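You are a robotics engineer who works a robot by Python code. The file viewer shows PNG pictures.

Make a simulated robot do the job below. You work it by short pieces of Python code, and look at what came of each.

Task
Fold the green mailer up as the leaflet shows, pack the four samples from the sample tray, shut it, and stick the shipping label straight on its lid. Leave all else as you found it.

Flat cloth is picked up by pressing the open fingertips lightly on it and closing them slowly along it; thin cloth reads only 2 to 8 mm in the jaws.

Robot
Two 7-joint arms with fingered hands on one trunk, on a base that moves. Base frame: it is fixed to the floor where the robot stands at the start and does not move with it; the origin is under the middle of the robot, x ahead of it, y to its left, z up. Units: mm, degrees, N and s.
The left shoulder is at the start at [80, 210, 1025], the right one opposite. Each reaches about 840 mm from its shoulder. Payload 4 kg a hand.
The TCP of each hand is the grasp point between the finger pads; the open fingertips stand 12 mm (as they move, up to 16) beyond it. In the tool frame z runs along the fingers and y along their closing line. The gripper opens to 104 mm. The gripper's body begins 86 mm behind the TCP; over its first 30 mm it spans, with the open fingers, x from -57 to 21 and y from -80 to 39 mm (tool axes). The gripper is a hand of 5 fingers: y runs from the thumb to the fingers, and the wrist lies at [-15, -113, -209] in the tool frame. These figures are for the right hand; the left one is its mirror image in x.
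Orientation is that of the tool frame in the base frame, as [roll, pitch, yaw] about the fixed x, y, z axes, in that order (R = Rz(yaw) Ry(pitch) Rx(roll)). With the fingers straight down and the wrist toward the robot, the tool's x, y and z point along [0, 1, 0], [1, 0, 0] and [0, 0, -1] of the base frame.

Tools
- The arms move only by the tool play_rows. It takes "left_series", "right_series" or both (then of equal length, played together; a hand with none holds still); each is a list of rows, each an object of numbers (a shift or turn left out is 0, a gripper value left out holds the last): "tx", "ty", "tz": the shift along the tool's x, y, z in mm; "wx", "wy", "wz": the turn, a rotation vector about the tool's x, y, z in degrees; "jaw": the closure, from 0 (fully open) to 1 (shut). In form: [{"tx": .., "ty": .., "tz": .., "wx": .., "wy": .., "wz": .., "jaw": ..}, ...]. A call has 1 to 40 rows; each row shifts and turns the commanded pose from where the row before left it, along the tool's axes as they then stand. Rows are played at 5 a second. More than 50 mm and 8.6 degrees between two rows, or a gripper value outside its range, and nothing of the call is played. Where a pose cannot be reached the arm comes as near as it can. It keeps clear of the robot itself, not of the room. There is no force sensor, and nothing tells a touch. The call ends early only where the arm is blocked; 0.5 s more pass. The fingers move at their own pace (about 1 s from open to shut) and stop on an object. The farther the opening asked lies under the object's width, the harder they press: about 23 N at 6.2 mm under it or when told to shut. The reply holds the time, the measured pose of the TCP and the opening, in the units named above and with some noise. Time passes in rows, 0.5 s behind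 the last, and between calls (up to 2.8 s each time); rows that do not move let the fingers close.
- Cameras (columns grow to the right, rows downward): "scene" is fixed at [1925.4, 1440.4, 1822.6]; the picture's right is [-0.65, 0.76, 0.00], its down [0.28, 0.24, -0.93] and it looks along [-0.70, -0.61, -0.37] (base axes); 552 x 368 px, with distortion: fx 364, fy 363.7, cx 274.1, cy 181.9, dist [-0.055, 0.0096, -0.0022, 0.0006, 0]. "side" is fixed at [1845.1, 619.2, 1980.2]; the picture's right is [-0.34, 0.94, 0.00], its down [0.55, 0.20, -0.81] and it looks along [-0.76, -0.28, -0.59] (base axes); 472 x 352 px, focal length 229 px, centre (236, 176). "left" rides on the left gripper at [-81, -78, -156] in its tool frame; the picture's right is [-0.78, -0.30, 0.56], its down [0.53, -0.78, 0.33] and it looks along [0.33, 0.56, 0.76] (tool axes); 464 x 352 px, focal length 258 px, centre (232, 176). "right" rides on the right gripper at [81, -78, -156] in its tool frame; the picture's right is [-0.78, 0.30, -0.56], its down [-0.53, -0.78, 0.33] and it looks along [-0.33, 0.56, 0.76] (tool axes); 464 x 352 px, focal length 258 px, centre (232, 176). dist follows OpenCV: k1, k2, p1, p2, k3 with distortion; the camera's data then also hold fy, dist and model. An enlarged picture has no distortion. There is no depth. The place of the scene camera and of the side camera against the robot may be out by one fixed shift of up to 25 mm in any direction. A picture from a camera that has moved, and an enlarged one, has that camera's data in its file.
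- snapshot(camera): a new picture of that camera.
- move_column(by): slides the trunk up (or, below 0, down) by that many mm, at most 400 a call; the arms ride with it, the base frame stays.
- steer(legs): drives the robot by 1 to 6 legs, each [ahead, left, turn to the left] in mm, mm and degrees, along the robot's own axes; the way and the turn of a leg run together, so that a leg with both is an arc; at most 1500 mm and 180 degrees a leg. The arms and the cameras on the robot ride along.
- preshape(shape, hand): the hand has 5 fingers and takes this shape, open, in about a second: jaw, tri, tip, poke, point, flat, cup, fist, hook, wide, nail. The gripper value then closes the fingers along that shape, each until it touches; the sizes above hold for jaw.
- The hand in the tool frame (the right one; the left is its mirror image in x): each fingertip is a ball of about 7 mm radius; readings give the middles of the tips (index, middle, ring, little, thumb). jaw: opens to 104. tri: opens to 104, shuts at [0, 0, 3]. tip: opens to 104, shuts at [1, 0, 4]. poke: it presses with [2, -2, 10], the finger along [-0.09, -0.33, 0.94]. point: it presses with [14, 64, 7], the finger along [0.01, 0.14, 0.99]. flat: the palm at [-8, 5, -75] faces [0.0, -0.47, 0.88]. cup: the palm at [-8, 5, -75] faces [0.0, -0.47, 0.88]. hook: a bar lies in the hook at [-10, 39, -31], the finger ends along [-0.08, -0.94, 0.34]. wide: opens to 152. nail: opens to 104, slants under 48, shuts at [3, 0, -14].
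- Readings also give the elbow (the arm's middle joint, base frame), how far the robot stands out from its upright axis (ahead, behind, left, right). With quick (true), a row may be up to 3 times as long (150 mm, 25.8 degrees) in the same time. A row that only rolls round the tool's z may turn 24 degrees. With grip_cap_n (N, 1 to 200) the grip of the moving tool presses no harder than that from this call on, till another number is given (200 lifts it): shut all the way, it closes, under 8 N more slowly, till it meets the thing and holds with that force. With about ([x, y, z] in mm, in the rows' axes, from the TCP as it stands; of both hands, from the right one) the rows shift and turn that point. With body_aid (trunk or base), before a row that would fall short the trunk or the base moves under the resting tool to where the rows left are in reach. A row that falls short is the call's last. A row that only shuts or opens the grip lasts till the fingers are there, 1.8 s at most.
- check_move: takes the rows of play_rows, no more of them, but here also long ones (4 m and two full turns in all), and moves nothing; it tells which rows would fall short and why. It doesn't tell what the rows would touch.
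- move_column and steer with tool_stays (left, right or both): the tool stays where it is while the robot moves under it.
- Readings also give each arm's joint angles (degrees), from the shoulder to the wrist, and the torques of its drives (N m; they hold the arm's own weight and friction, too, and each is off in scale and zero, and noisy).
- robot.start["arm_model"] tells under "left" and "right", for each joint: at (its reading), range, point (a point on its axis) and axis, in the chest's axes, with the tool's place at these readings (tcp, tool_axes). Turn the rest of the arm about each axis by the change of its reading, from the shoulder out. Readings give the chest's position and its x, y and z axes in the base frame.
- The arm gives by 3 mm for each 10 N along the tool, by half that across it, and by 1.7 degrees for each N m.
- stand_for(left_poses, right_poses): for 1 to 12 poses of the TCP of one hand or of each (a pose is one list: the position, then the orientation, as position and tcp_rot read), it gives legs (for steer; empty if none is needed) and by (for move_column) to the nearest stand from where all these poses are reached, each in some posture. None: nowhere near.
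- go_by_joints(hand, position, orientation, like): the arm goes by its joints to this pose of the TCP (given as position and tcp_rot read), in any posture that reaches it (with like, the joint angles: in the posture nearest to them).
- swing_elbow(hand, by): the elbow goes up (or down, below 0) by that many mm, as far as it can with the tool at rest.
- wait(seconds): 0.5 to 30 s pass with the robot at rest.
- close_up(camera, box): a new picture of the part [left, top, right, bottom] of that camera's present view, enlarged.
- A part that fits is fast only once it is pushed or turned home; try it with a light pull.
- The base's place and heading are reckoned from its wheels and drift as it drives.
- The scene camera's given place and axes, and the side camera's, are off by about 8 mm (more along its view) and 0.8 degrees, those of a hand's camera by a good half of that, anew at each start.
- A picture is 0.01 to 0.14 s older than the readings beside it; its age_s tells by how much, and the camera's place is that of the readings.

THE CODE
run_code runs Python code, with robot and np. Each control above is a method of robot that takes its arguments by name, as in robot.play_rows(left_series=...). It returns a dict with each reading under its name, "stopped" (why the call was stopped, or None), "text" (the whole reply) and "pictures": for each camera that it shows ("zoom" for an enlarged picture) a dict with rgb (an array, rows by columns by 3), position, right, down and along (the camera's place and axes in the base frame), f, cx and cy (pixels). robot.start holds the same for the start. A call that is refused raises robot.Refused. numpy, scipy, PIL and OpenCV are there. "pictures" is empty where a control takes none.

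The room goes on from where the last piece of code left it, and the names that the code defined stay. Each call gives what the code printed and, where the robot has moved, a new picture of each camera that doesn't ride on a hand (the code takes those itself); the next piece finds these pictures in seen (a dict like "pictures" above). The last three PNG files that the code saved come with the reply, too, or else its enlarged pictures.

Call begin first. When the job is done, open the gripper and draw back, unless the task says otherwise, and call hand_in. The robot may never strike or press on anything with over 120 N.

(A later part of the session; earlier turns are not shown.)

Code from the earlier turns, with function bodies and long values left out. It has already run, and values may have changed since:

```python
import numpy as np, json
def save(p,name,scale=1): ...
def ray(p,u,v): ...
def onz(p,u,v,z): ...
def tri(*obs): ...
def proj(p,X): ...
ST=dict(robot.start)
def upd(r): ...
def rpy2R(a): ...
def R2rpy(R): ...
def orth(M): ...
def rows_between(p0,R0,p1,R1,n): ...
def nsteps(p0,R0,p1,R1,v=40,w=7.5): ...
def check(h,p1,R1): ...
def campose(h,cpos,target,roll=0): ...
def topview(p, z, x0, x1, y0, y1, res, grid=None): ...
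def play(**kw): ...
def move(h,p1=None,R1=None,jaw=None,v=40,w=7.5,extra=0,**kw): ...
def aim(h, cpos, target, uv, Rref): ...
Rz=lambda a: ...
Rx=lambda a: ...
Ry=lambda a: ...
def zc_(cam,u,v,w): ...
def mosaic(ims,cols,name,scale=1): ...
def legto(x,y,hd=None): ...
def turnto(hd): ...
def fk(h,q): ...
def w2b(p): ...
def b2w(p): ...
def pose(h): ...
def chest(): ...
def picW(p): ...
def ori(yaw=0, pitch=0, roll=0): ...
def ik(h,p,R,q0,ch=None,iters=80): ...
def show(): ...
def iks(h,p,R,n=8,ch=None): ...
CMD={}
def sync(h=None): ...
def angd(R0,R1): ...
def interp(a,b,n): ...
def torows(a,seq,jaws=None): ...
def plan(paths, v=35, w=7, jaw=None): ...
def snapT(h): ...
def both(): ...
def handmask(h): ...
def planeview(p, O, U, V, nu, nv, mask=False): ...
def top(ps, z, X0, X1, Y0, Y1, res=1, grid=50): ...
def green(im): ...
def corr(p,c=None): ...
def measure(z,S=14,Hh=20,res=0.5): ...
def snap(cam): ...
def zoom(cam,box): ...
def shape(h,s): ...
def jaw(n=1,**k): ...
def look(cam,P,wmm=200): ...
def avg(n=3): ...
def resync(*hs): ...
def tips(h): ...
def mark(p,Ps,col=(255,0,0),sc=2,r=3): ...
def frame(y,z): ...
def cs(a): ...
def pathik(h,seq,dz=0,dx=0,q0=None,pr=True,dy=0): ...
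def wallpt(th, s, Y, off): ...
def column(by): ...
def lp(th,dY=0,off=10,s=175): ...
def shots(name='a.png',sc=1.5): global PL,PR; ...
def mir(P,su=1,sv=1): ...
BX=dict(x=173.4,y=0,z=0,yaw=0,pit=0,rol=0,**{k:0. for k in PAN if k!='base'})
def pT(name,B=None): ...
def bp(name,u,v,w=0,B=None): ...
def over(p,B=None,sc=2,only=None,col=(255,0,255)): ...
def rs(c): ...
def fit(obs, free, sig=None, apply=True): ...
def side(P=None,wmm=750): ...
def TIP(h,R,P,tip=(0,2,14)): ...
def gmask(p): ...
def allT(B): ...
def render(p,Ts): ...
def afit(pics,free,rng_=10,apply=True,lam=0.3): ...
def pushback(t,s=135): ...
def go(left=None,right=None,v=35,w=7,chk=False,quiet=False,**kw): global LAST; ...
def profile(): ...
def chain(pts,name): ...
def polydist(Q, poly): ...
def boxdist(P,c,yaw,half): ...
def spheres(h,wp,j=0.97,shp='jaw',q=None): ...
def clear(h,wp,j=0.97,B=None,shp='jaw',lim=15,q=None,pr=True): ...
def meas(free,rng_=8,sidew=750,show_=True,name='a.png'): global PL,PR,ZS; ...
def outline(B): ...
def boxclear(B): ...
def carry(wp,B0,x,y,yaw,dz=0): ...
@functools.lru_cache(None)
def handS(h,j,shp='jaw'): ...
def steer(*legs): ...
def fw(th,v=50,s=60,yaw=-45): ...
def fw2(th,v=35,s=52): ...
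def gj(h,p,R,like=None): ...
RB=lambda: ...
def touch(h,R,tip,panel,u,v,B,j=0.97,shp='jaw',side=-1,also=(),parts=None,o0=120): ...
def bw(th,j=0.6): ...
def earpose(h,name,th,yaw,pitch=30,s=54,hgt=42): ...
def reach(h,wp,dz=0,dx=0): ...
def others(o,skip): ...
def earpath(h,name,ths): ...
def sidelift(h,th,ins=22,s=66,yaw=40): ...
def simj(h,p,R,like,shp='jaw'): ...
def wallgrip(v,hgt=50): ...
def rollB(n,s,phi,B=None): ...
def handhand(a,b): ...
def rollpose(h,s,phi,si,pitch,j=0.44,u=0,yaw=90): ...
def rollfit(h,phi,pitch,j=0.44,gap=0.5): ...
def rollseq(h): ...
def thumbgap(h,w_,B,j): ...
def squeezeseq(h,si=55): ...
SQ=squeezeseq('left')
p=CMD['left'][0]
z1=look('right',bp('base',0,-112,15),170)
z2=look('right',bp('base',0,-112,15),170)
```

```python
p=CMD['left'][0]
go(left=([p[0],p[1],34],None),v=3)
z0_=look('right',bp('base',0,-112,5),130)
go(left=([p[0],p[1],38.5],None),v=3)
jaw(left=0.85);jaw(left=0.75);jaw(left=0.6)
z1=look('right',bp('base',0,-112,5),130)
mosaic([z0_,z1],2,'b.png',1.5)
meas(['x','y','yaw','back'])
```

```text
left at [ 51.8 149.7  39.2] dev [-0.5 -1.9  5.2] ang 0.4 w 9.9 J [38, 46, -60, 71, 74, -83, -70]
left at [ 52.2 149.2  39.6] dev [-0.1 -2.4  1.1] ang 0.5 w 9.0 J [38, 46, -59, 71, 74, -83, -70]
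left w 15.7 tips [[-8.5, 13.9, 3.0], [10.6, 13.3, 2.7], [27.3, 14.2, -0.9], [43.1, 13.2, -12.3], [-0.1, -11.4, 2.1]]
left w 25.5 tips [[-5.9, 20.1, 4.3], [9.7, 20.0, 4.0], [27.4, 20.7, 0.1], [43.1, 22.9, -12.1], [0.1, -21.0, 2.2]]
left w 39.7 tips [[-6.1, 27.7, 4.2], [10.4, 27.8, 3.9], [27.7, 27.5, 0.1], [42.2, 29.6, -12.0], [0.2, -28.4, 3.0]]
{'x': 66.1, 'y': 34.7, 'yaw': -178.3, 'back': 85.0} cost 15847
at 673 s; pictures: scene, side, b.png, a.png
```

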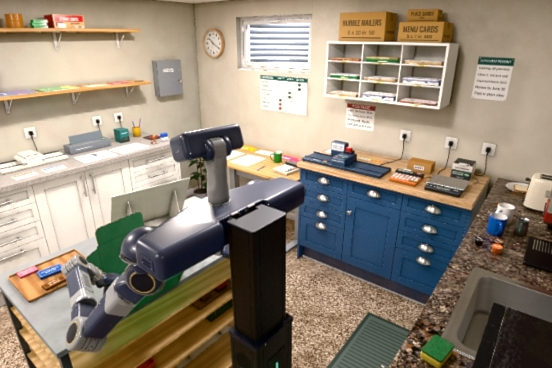

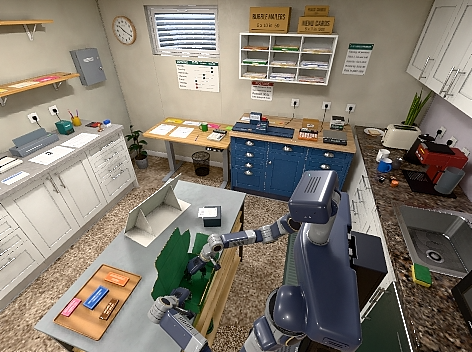

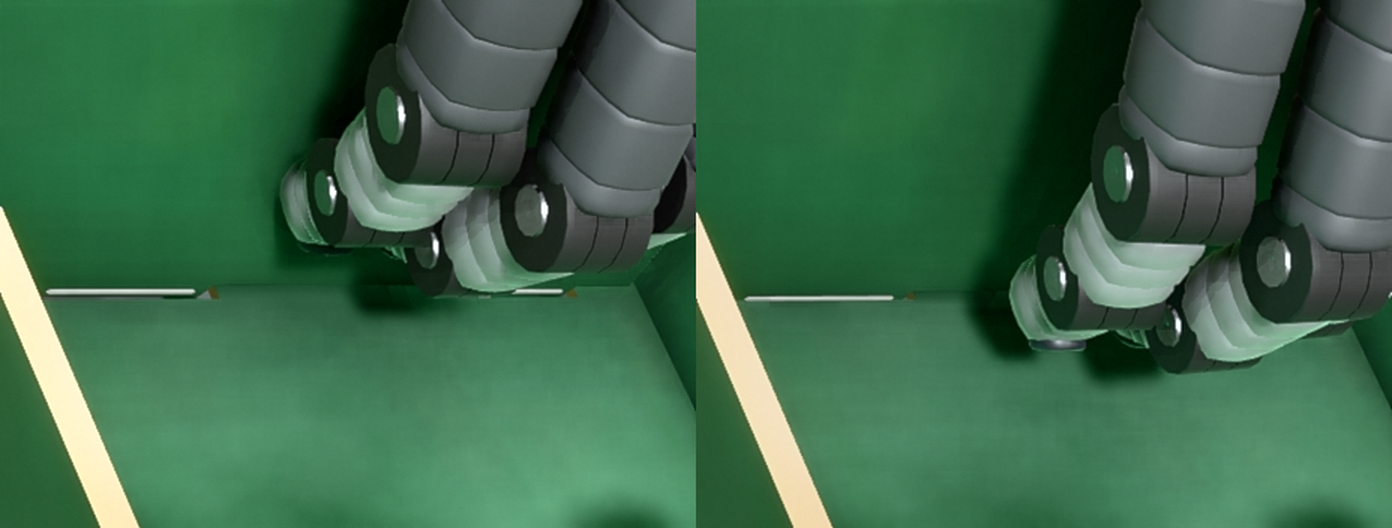

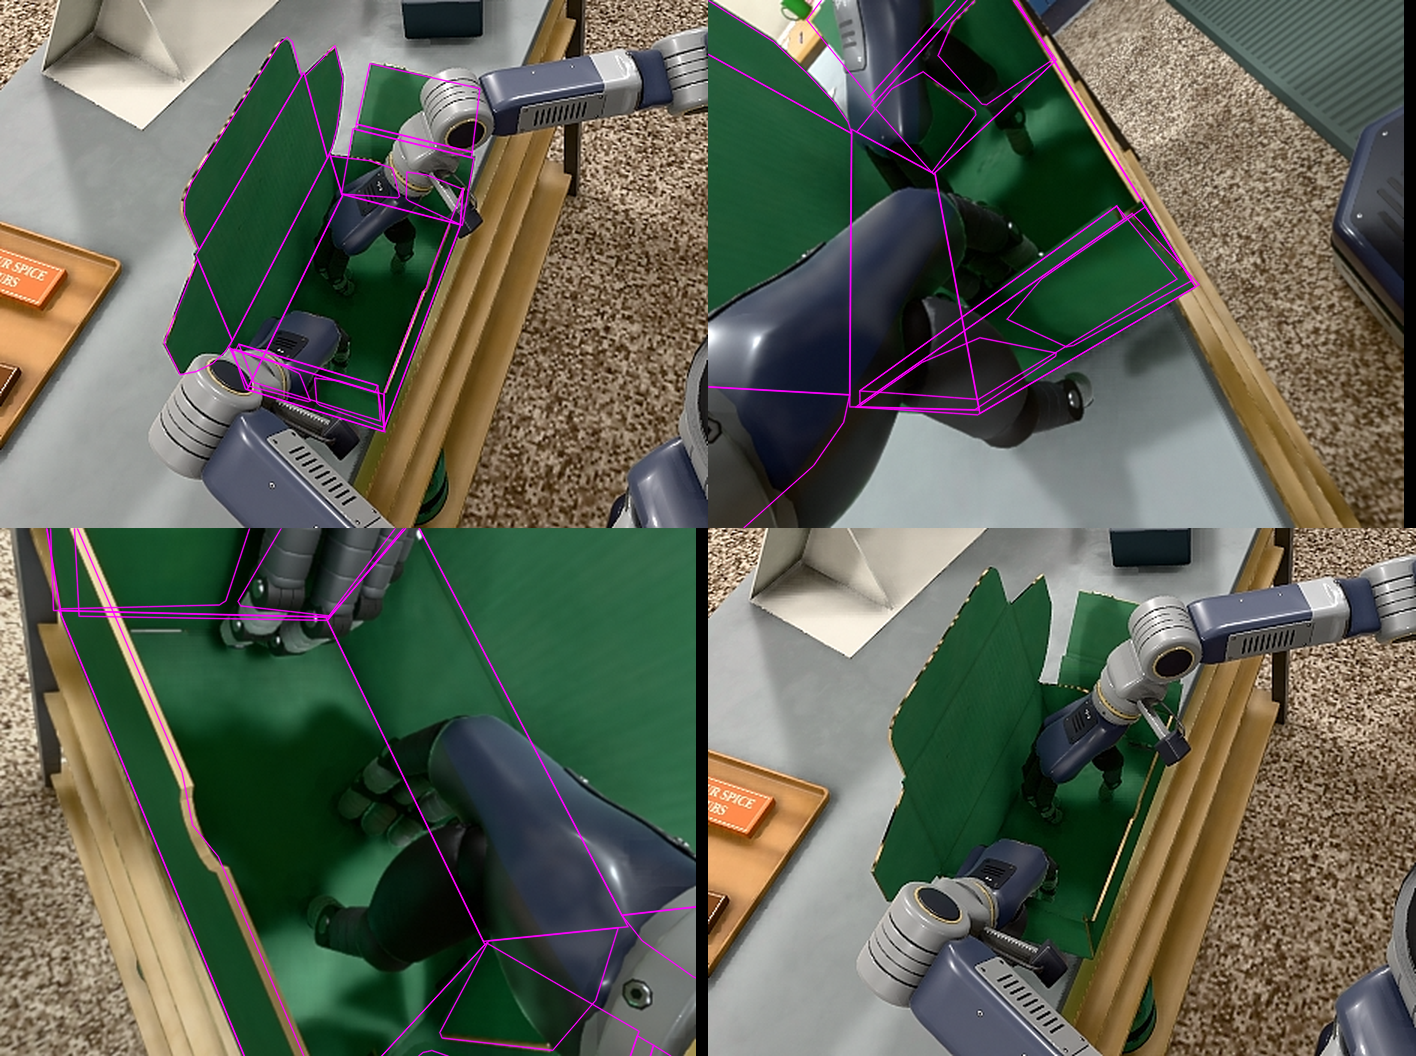

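```python
p=CMD['left'][0];go(left=[(p+[0,0,100],None),([30,220,170],RB()@ori(-45,5))],v=25)
p=CMD['right'][0];go(right=[([p[0],p[1],45],None)],v=12)
go(right=[([p[0]-15,p[1],160],None),([-70,-150,200],RB()@ori(35,10)),([-90,-270,120],RB()@ori(50,35))],v=30)
jaw(left=0.55,right=0.44)
meas(['x','y','yaw','back','sP'])
```

```text
left at [ 30.2 220.2 170.3] dev [0.2 0.2 0.3] ang 0.1 w 40.0 J [58, 42, -54, 107, 58, -87, -20]
right at [61.1  4.3 45.4] dev [1.7 0.7 0.4] ang 0.3 w 46.2 J [22, 36, -60, 87, 33, -67, -2]
right at [ -90.5 -270.3  120.4] dev [-0.5 -0.3  0.4] ang 0.2 w 46.3 J [87, 13, -37, 97, 84, -106, -77]
left w 45.4 tips [[-5.8, 29.7, 4.2], [10.8, 31.1, 4.2], [27.4, 31.5, 0.6], [41.8, 33.0, -11.5], [-0.1, -30.8, 3.1]]
right w 57.1 tips [[6.2, 36.5, 3.6], [-11.0, 35.1, 3.9], [-27.5, 37.4, -0.2], [-43.5, 38.0, -11.8], [-0.4, -37.7, 3.1]]
{'x': 65.2, 'y': 33.1, 'yaw': -178.3, 'back': 84.8, 'sP': 54.2} cost 9351
at 682 s; pictures: scene, side, a.png
```

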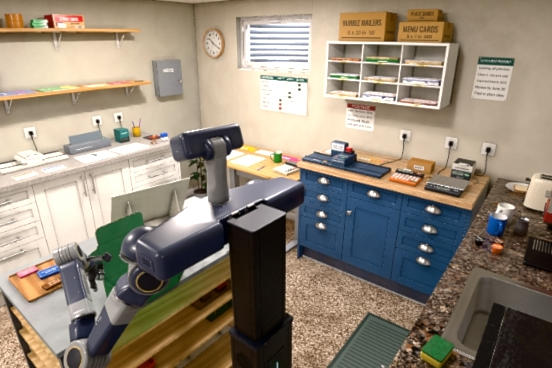

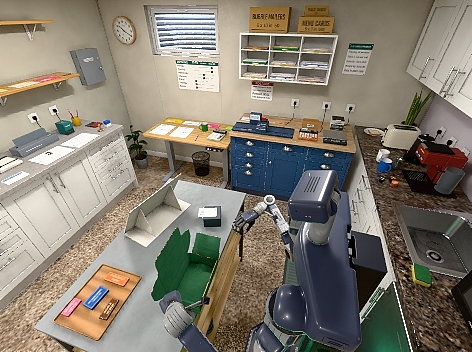

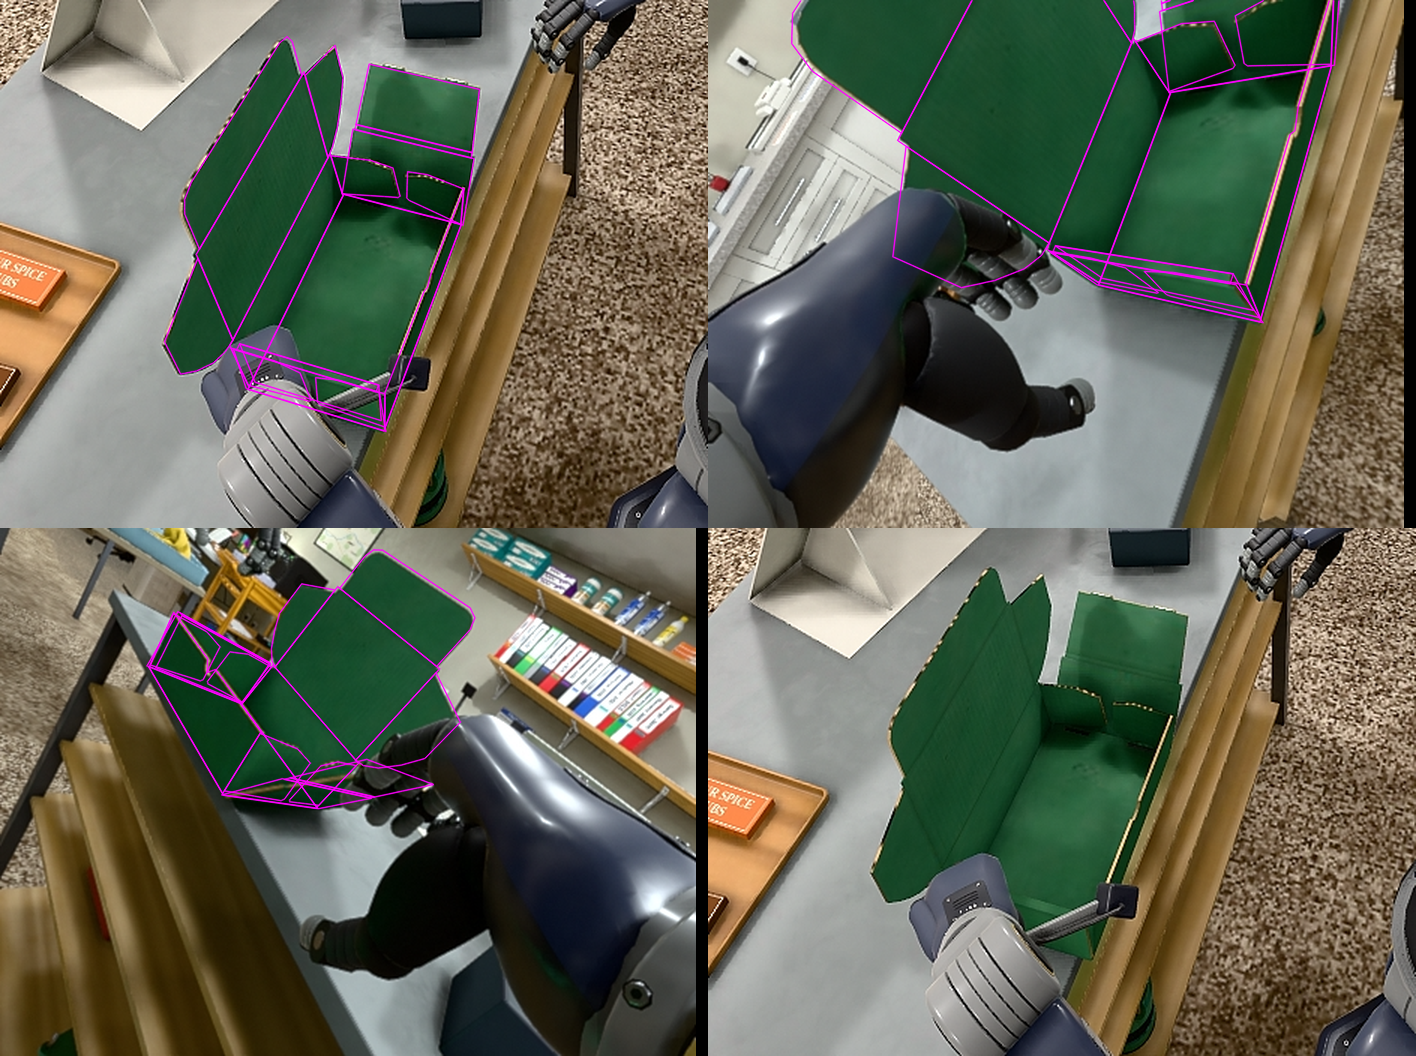

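```python
HL=(bp('base',3,-28,14),RB()@ori(-35));clear('left',HL,0.55,lim=25)
go(left=[(HL[0]+[-15,0,130],HL[1]),(HL[0]+[0,0,25],None)],v=30)
go(left=[(HL[0]+[0,0,7],None),(HL[0]+[0,0,-8],None)],v=10)
meas(['x','y','yaw'],show_=False)
RS=rollseq('right')
pre=(RS[0][0][0]+[-30,-15,10],RS[0][0][1]);pre0=(pre[0]+[-100,-10,30],pre[1])
allp=[pre0,pre]+[r[0] for r in RS];qs=pathik('right',allp,pr=False)
for w_,q in zip(allp,qs):
    o=clear('right',w_,0.44,q=q[0],pr=False);print(w_[0],o['disp'],o['table'],o['dP'],round(q[1],1))
go(right=allp,chk=True)
```

```text
left [61.4 61.  17. ] {'base': (-0.5, 'index'), 'back': (21.6, 'little'), 'table': (2.5, 'index')}
left at [63.1 60.7 40.5] dev [ 1.8 -0.3 -1.5] ang 0.4 w 45.3 J [31, 35, -67, 91, 27, -68, 9]
left at [62.6 59.3 18.7] dev [ 1.2 -1.7  9.7] ang 0.6 w 47.1 J [31, 33, -67, 88, 25, -63, 8]
{'x': 65.3, 'y': 33.7, 'yaw': -178.3} cost 13386
[ -79.1 -254.2   88.8] (138.2, 'little') (95.7, 'thumb') (217.2, 'little') 0.0
[  20.9 -244.2   58.8] (48.9, 'palm') (18.6, 'thumb') (141.1, 'little') 0.0
[  50.9 -229.2   48.8] (23.9, 'palm') (8.6, 'thumb') (115.0, 'middle') 0.0
[  51.6 -207.1   78.8] (31.2, 'wrist') (38.6, 'thumb') (86.7, 'little') 0.0
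[  53.9 -183.3   99.4] (38.6, 'wrist') (59.2, 'thumb') (61.7, 'little') 0.0
[  56.6 -153.8  114.8] (44.8, 'wrist') (75.2, 'thumb') (49.9, 'little') 0.0
[  59.1 -125.9  122.5] (66.6, 'wrist') (84.3, 'thumb') (45.7, 'little') 0.0
[  58.5 -107.4  125. ] (87.7, 'wrist') (88.2, 'thumb') (45.6, 'little') 0.0
[ 58.  -90.6 122.5] (118.5, 'wrist') (88.6, 'thumb') (45.7, 'little') 0.0
[ 57.6 -76.6 114.3] (144.6, 'wrist') (83.8, 'thumb') (45.3, 'little') 0.0
[ 57.3 -67.9 103.7] (164.8, 'forearm') (76.9, 'thumb') (44.7, 'little') 0.0
[ 57.3 -65.6  93.3] (171.6, 'forearm') (68.7, 'thumb') (44.9, 'little') 0.0
[ 57.2 -64.7  82.3] (171.2, 'forearm') (58.9, 'thumb') (45.0, 'little') 0.0
[ 57.2 -63.7  70. ] (170.2, 'forearm') (47.8, 'thumb') (45.2, 'palm') 0.0
[ 57.2 -63.3  56.3] (168.5, 'forearm') (35.3, 'thumb') (44.9, 'palm') 0.0
[ 57.2 -63.4  41.6] (166.3, 'forearm') (21.7, 'thumb') (44.7, 'palm') 0.0
CHK every row is in reach
at 686 s; pictures: scene, side, 733_zoom.png
```

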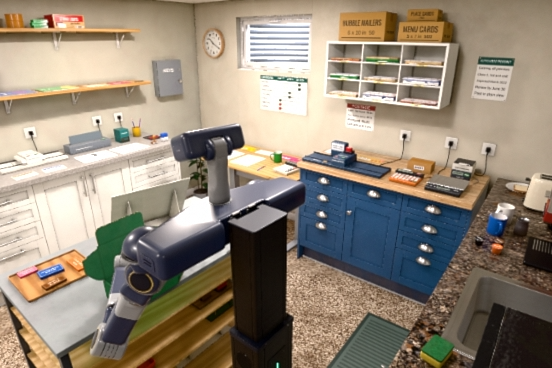

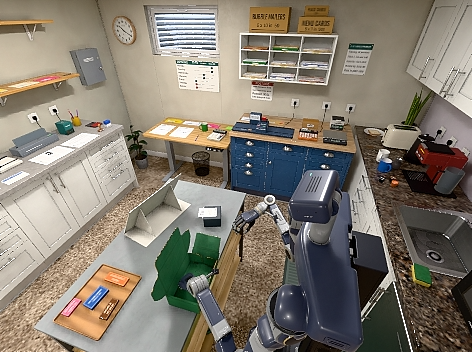

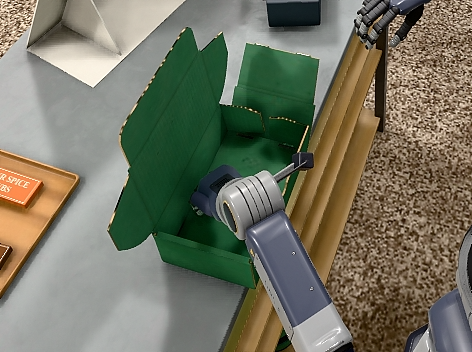

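```python
for k,(s,pit,yw,u) in enumerate([(45,48,48,18),(55,48,52,15),(66,48,64,8),(78,47,78,3)]):
    w_,B=rollpose('right',s,0,52,pit,yaw=yw,u=u);RS[k]=(w_,B,0,52)
pre=(RS[0][0][0]+[-30,-18,5],RS[0][0][1]);pre0=(pre[0]+[-80,-10,30],pre[1])
for w_ in[pre0,pre]+[r[0] for r in RS[:5]]:
    o=clear('right',w_,0.44,pr=False);print(w_[0],o['disp'],o['table'],o['iP'])
if go(right=[pre0,pre]+[r[0] for r in RS],chk=True):
    go(right=[pre0,pre],v=25);go(right=[r[0] for r in RS[:10]],v=8,w=3)
    BX.update(RS[9][1]);meas(['x','y','yaw'])
```

```text
[ -82.1 -248.6   94.5] (145.9, 'little') (106.1, 'thumb') (67.1, 'middle')
[  -2.1 -238.6   64.5] (92.6, 'little') (28.6, 'thumb') (37.1, 'index')
[  27.9 -220.6   59.5] (78.5, 'palm') (20.5, 'thumb') (26.2, 'index')
[  31.3 -202.7   82.1] (86.7, 'wrist') (43.2, 'thumb') (-2.0, 'index')
[  41.5 -181.9  101.5] (71.5, 'wrist') (62.5, 'thumb') (-7.3, 'little')
[  51.2 -155.1  116. ] (63.8, 'wrist') (77.4, 'thumb') (13.5, 'thumb')
[  59.1 -125.9  122.5] (66.6, 'wrist') (84.3, 'thumb') (-9.0, 'thumb')
CHK every row is in reach
right at [  -2.8 -238.8   64.7] dev [-0.7 -0.3  0.2] ang 0.2 w 57.1 J [76, 15, -43, 75, 96, -86, -94]
right at [ 56.6 -65.   94.8] dev [-0.6  0.6  1.5] ang 0.3 w 57.5 J [34, 51, -59, 65, 95, -82, -77]
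{'x': 65.7, 'y': 31.5, 'yaw': -178.3} cost 15754
at 695 s; pictures: scene, side, a.png
```

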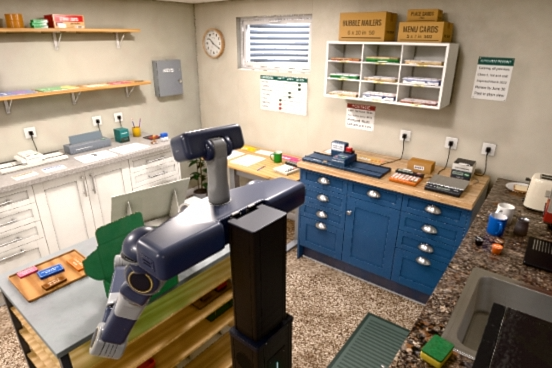

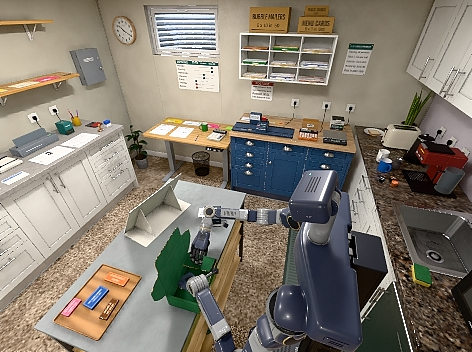

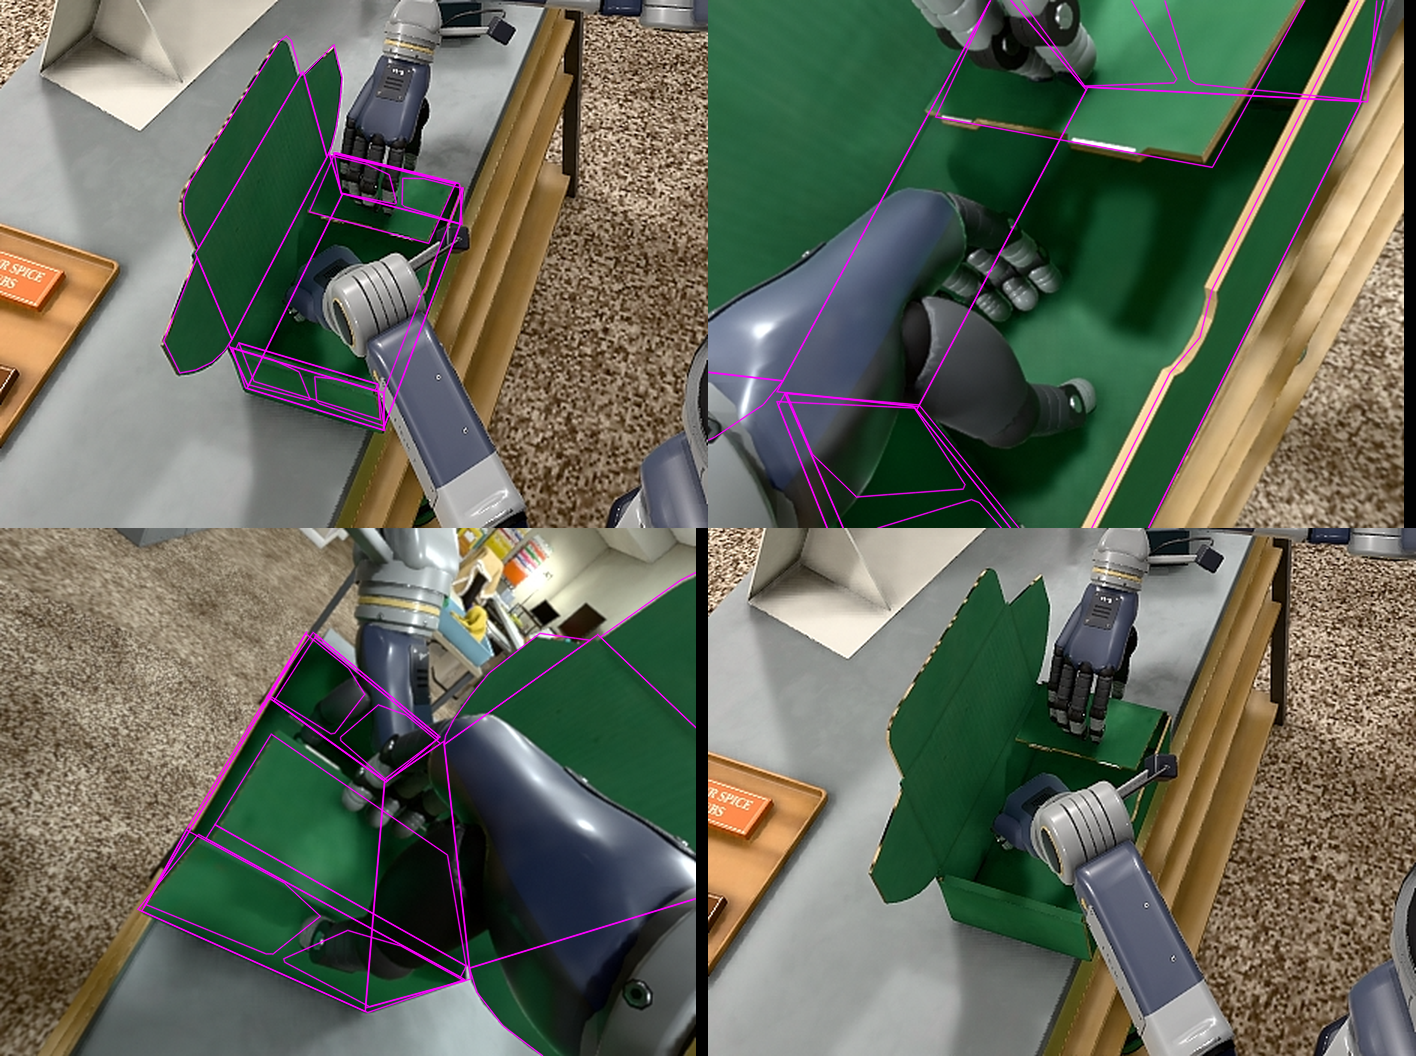

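```python
BX.update(y=33.3)
go(right=[r[0] for r in RS[10:13]],v=6,w=3)
SQ=squeezeseq('right')
for w_,B,phi,j in SQ[:5]:
    w_=(np.array([w_[0][0],w_[0][1],max(w_[0][2],41)]),w_[1])
    a=CMD['right'];go(right=[(*x,j) for x in interp(a,w_,3)],v=20)
z1=look('left',bp('base',0,112,10),150)
go(right=(CMD['right'][0]+[0,-1.5,0.5],None));jaw(2,right=1,cap=25);jaw(2,right=1)
z2=look('left',bp('base',0,112,10),150)
mosaic([z1,z2],2,'b.png',1.5)
BX.update(rP=90,iP=90);meas(['x','y','yaw','back'])
```

```text
right at [ 57.7 -63.4  59.7] dev [ 0.5 -0.1  3.4] ang 0.3 w 57.4 J [32, 51, -63, 64, 90, -78, -77]
right at [ 57.7 -65.8  57.3] dev [0.  1.2 3.1] ang 0.1 w 48.4 J [32, 52, -64, 63, 90, -78, -76]
right at [ 57.5 -72.   49.8] dev [-0.2 -1.4  3.1] ang 0.3 w 37.5 J [32, 52, -64, 63, 88, -78, -76]
right at [ 57.9 -76.4  44.6] dev [ 0.  -1.6  3.4] ang 0.2 w 30.8 J [32, 52, -65, 63, 86, -78, -75]
right at [ 58.9 -78.7  42.9] dev [ 0.9 -0.4  1.9] ang 0.1 w 24.6 J [32, 53, -66, 63, 85, -78, -74]
right at [ 58.7 -80.4  41.5] dev [0.6 1.4 0.5] ang 0.2 w 20.4 J [31, 53, -67, 64, 84, -78, -73]
right at [ 58.4 -80.7  42.7] dev [0.4 2.6 1.2] ang 0.2 w 20.9 J [32, 53, -66, 64, 84, -78, -73]
right w 18.9 tips [[5.0, 15.7, 2.6], [-11.5, 15.5, 3.2], [-27.0, 16.4, -0.3], [-43.7, 15.0, -12.0], [0.1, -13.5, 1.9]]
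right w 18.7 tips [[5.0, 15.7, 2.6], [-11.5, 15.5, 3.2], [-27.0, 16.4, -0.3], [-43.7, 15.0, -12.0], [0.1, -13.5, 1.9]]
{'x': 65.7, 'y': 31.7, 'yaw': -178.3, 'back': 85.4} cost 13453
at 706 s; pictures: scene, side, b.png, a.png
```

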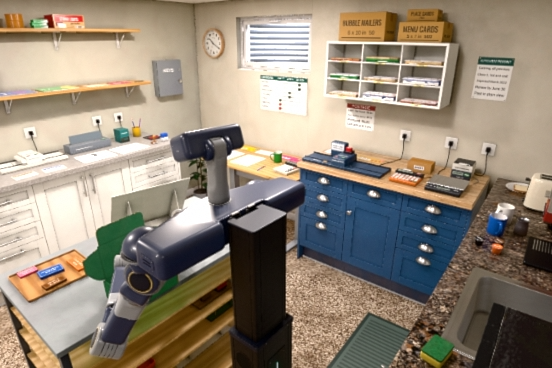

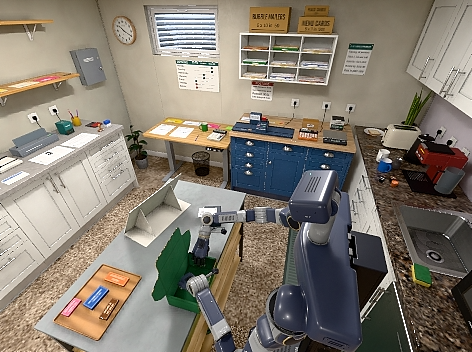

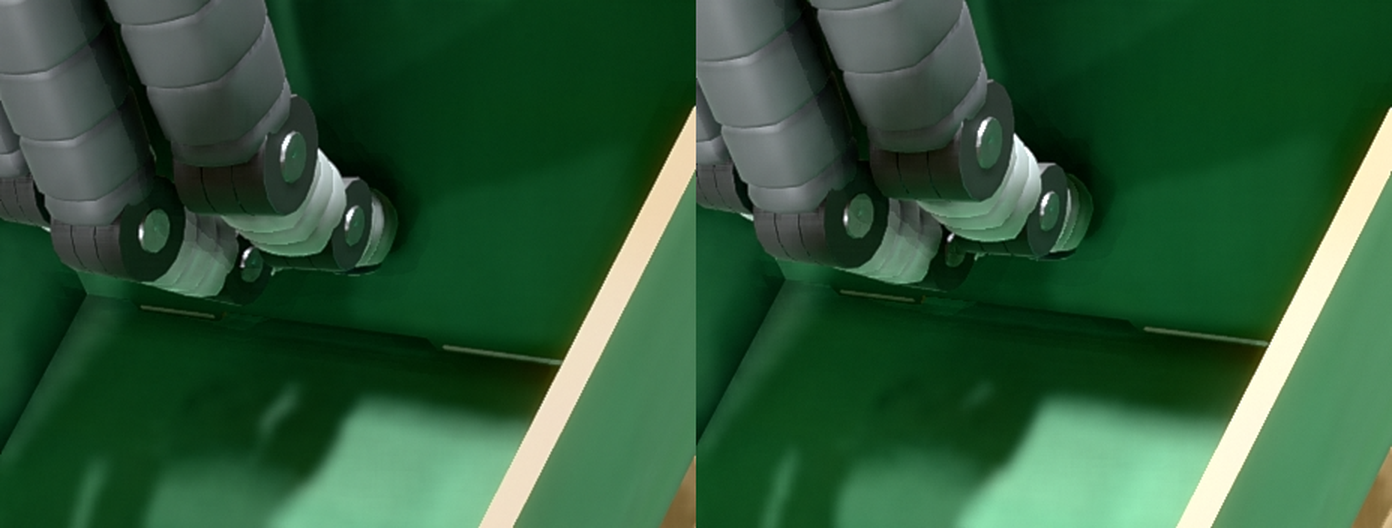

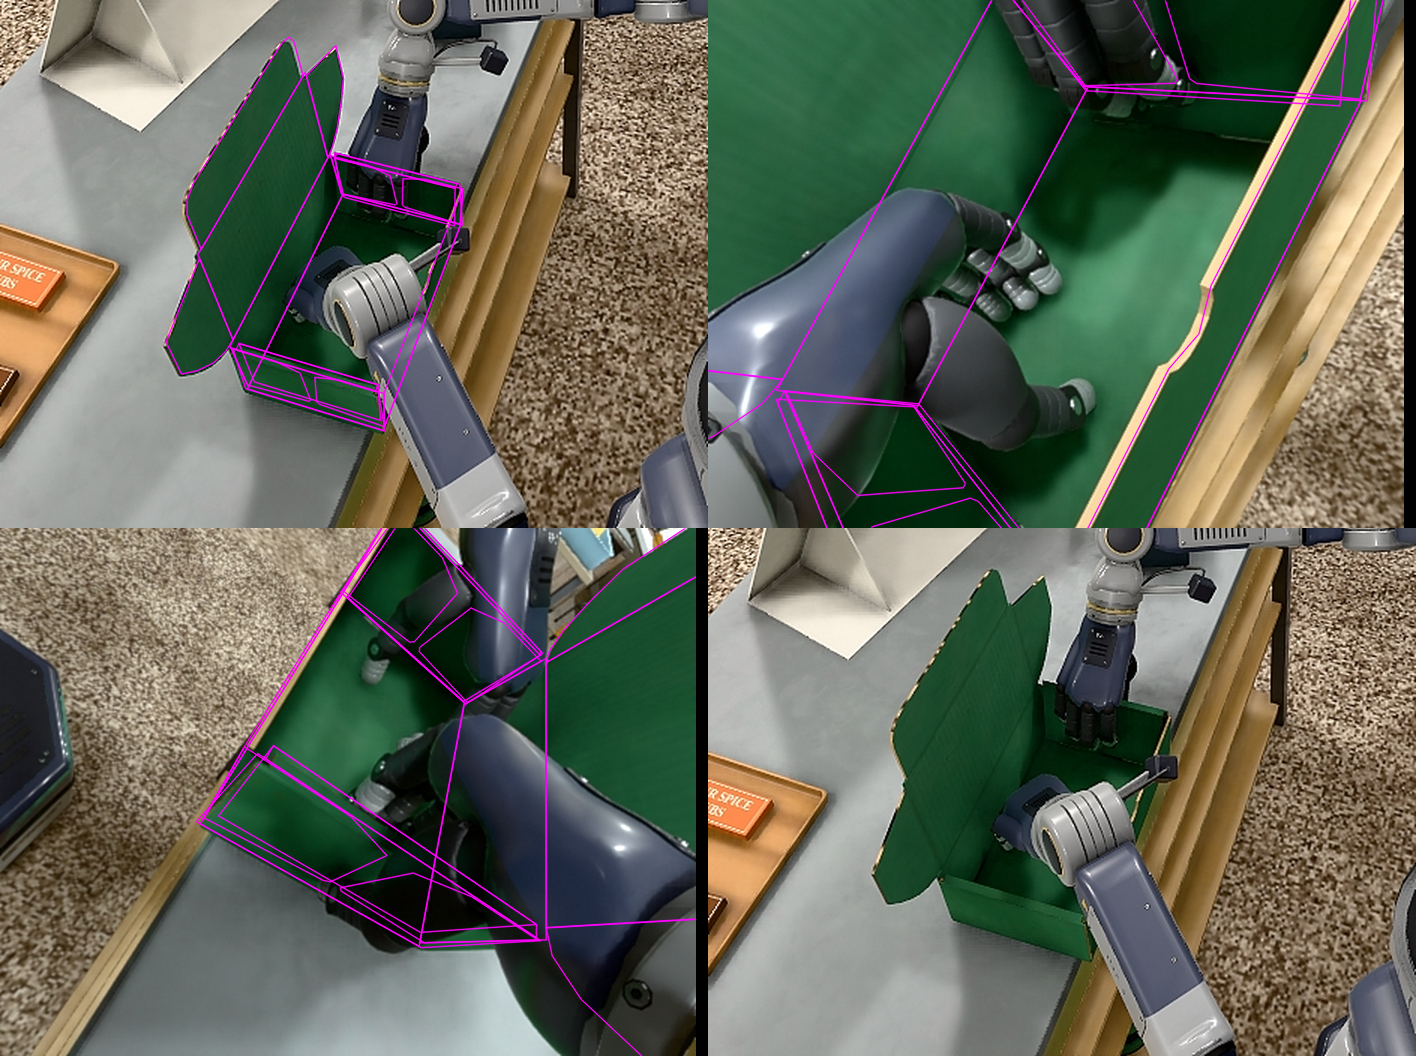

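```python
p=CMD['right'][0]
go(right=([p[0],p[1],45],None));jaw(2,right=1)
z1=look('left',bp('base',0,112,10),150)
go(right=([p[0],p[1]-1,47.5],None));jaw(2,right=1)
z2=look('left',bp('base',0,112,10),150)
mosaic([z1,z2],2,'b.png',1.5)
```

```text
right at [ 58.  -82.8  42.3] dev [-0.1  0.5 -2.7] ang 0.1 w 16.3 J [32, 54, -68, 64, 85, -78, -72]
right w 14.1 tips [[6.2, 11.8, 3.2], [-12.0, 13.0, 2.1], [-28.6, 13.0, -1.3], [-42.9, 12.2, -11.9], [-0.4, -13.3, 2.2]]
right at [ 58.4 -85.6  45.8] dev [ 0.4 -1.3 -1.7] ang 0.4 w 8.0 J [32, 54, -68, 65, 85, -78, -72]
right w 7.3 tips [[6.0, 9.1, 2.9], [-12.2, 8.6, 1.5], [-27.6, 11.6, -1.4], [-43.4, 10.3, -11.8], [0.3, -9.9, 1.3]]
at 710 s; pictures: scene, side, b.png
```

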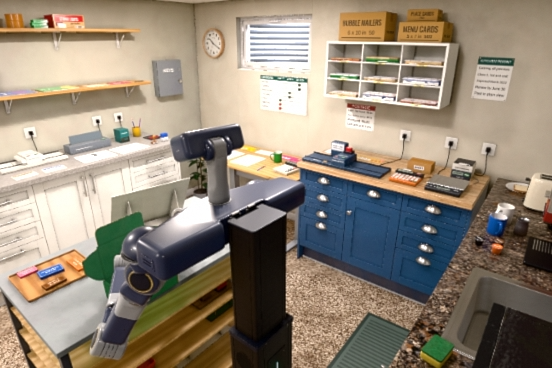

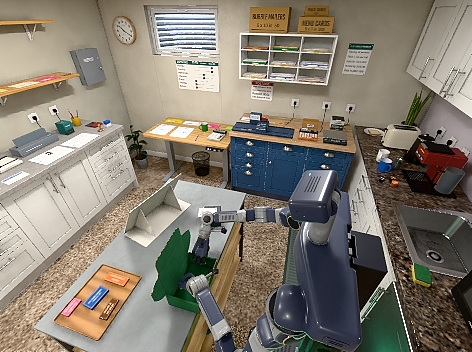

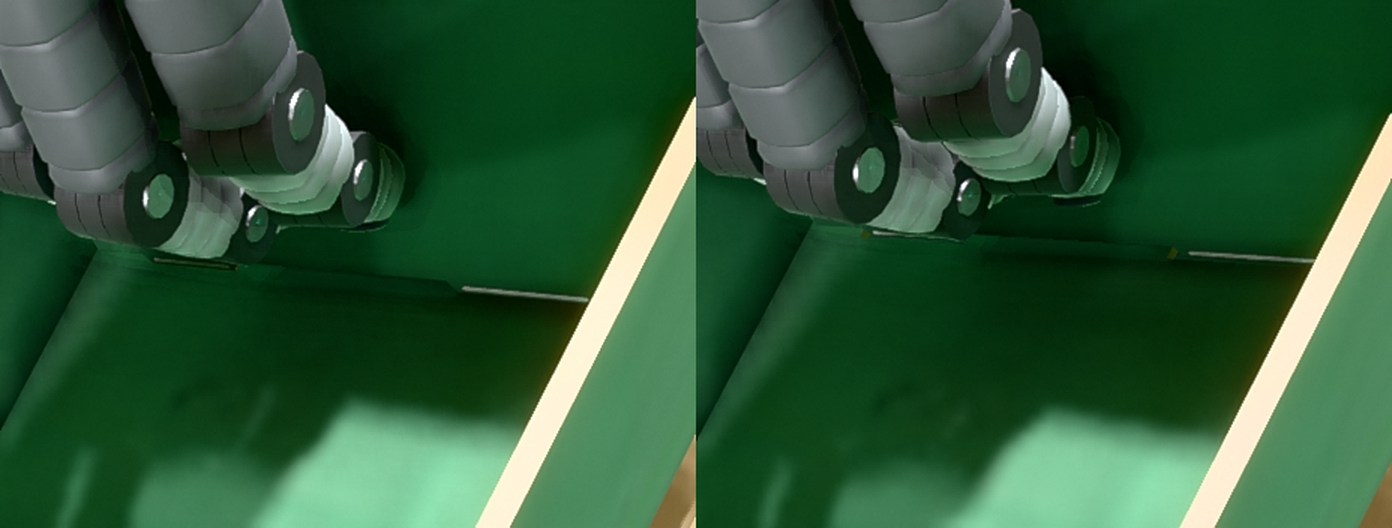

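```python
p=CMD['right'][0]
go(right=([p[0],p[1],38],None),v=3)
go(right=([p[0],p[1],43],None),v=3)
jaw(right=0.85);jaw(right=0.75);jaw(right=0.6)
z1=look('left',bp('base',0,112,10),150)
go(right=[([p[0],p[1],140],None),([-20,-140,200],RB()@ori(45,0))],v=25)
p=CMD['left'][0];go(left=([p[0],p[1],45],None),v=12)
go(left=[([p[0]-15,p[1],160],None),([-20,210,200],RB()@ori(-45,0))],v=25)
meas(['x','y','yaw','back','lid','front'])
z2=look('left',bp('base',0,112,30),200);z3=look('right',bp('base',0,-112,30),200)
mosaic([z1,z2,z3],2,'b.png',1.5)
```

```text
right at [ 58.7 -84.9  42.5] dev [ 0.6 -0.6  4.5] ang 0.4 w 6.6 J [32, 54, -68, 64, 84, -78, -73]
right at [ 59.2 -84.2  44. ] dev [1.1 0.1 1. ] ang 0.2 w 6.6 J [32, 54, -68, 64, 84, -78, -73]
right w 16.1 tips [[5.8, 12.6, 2.6], [-10.7, 12.3, 3.2], [-27.2, 11.9, -1.3], [-42.6, 14.0, -12.6], [0.5, -14.6, 1.8]]
right w 25.0 tips [[5.7, 19.9, 3.7], [-11.2, 20.2, 4.2], [-28.0, 19.7, 0.0], [-43.0, 23.2, -12.2], [0.3, -20.5, 3.1]]
right w 40.1 tips [[6.5, 27.7, 3.6], [-11.0, 27.5, 4.3], [-27.9, 27.9, 0.1], [-43.6, 29.9, -11.8], [-0.4, -28.5, 3.5]]
right at [ -21.1 -139.6  199.8] dev [-1.1  0.4 -0.2] ang 0.0 w 40.1 J [57, 56, -65, 113, 69, -85, -7]
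left at [61.4 60.4 46.1] dev [ 0.  -0.6  1.1] ang 0.3 w 46.7 J [31, 36, -67, 92, 27, -68, 10]
left at [-21.2 210.  200.8] dev [-1.2  0.   0.8] ang 0.3 w 46.8 J [56, 45, -52, 117, 59, -99, -10]
{'x': 66.2, 'y': 33.3, 'yaw': -178.3, 'back': 84.7, 'lid': 2.7, 'front': 88.2} cost 10688
at 723 s; pictures: scene, side, a.png, b.png
```

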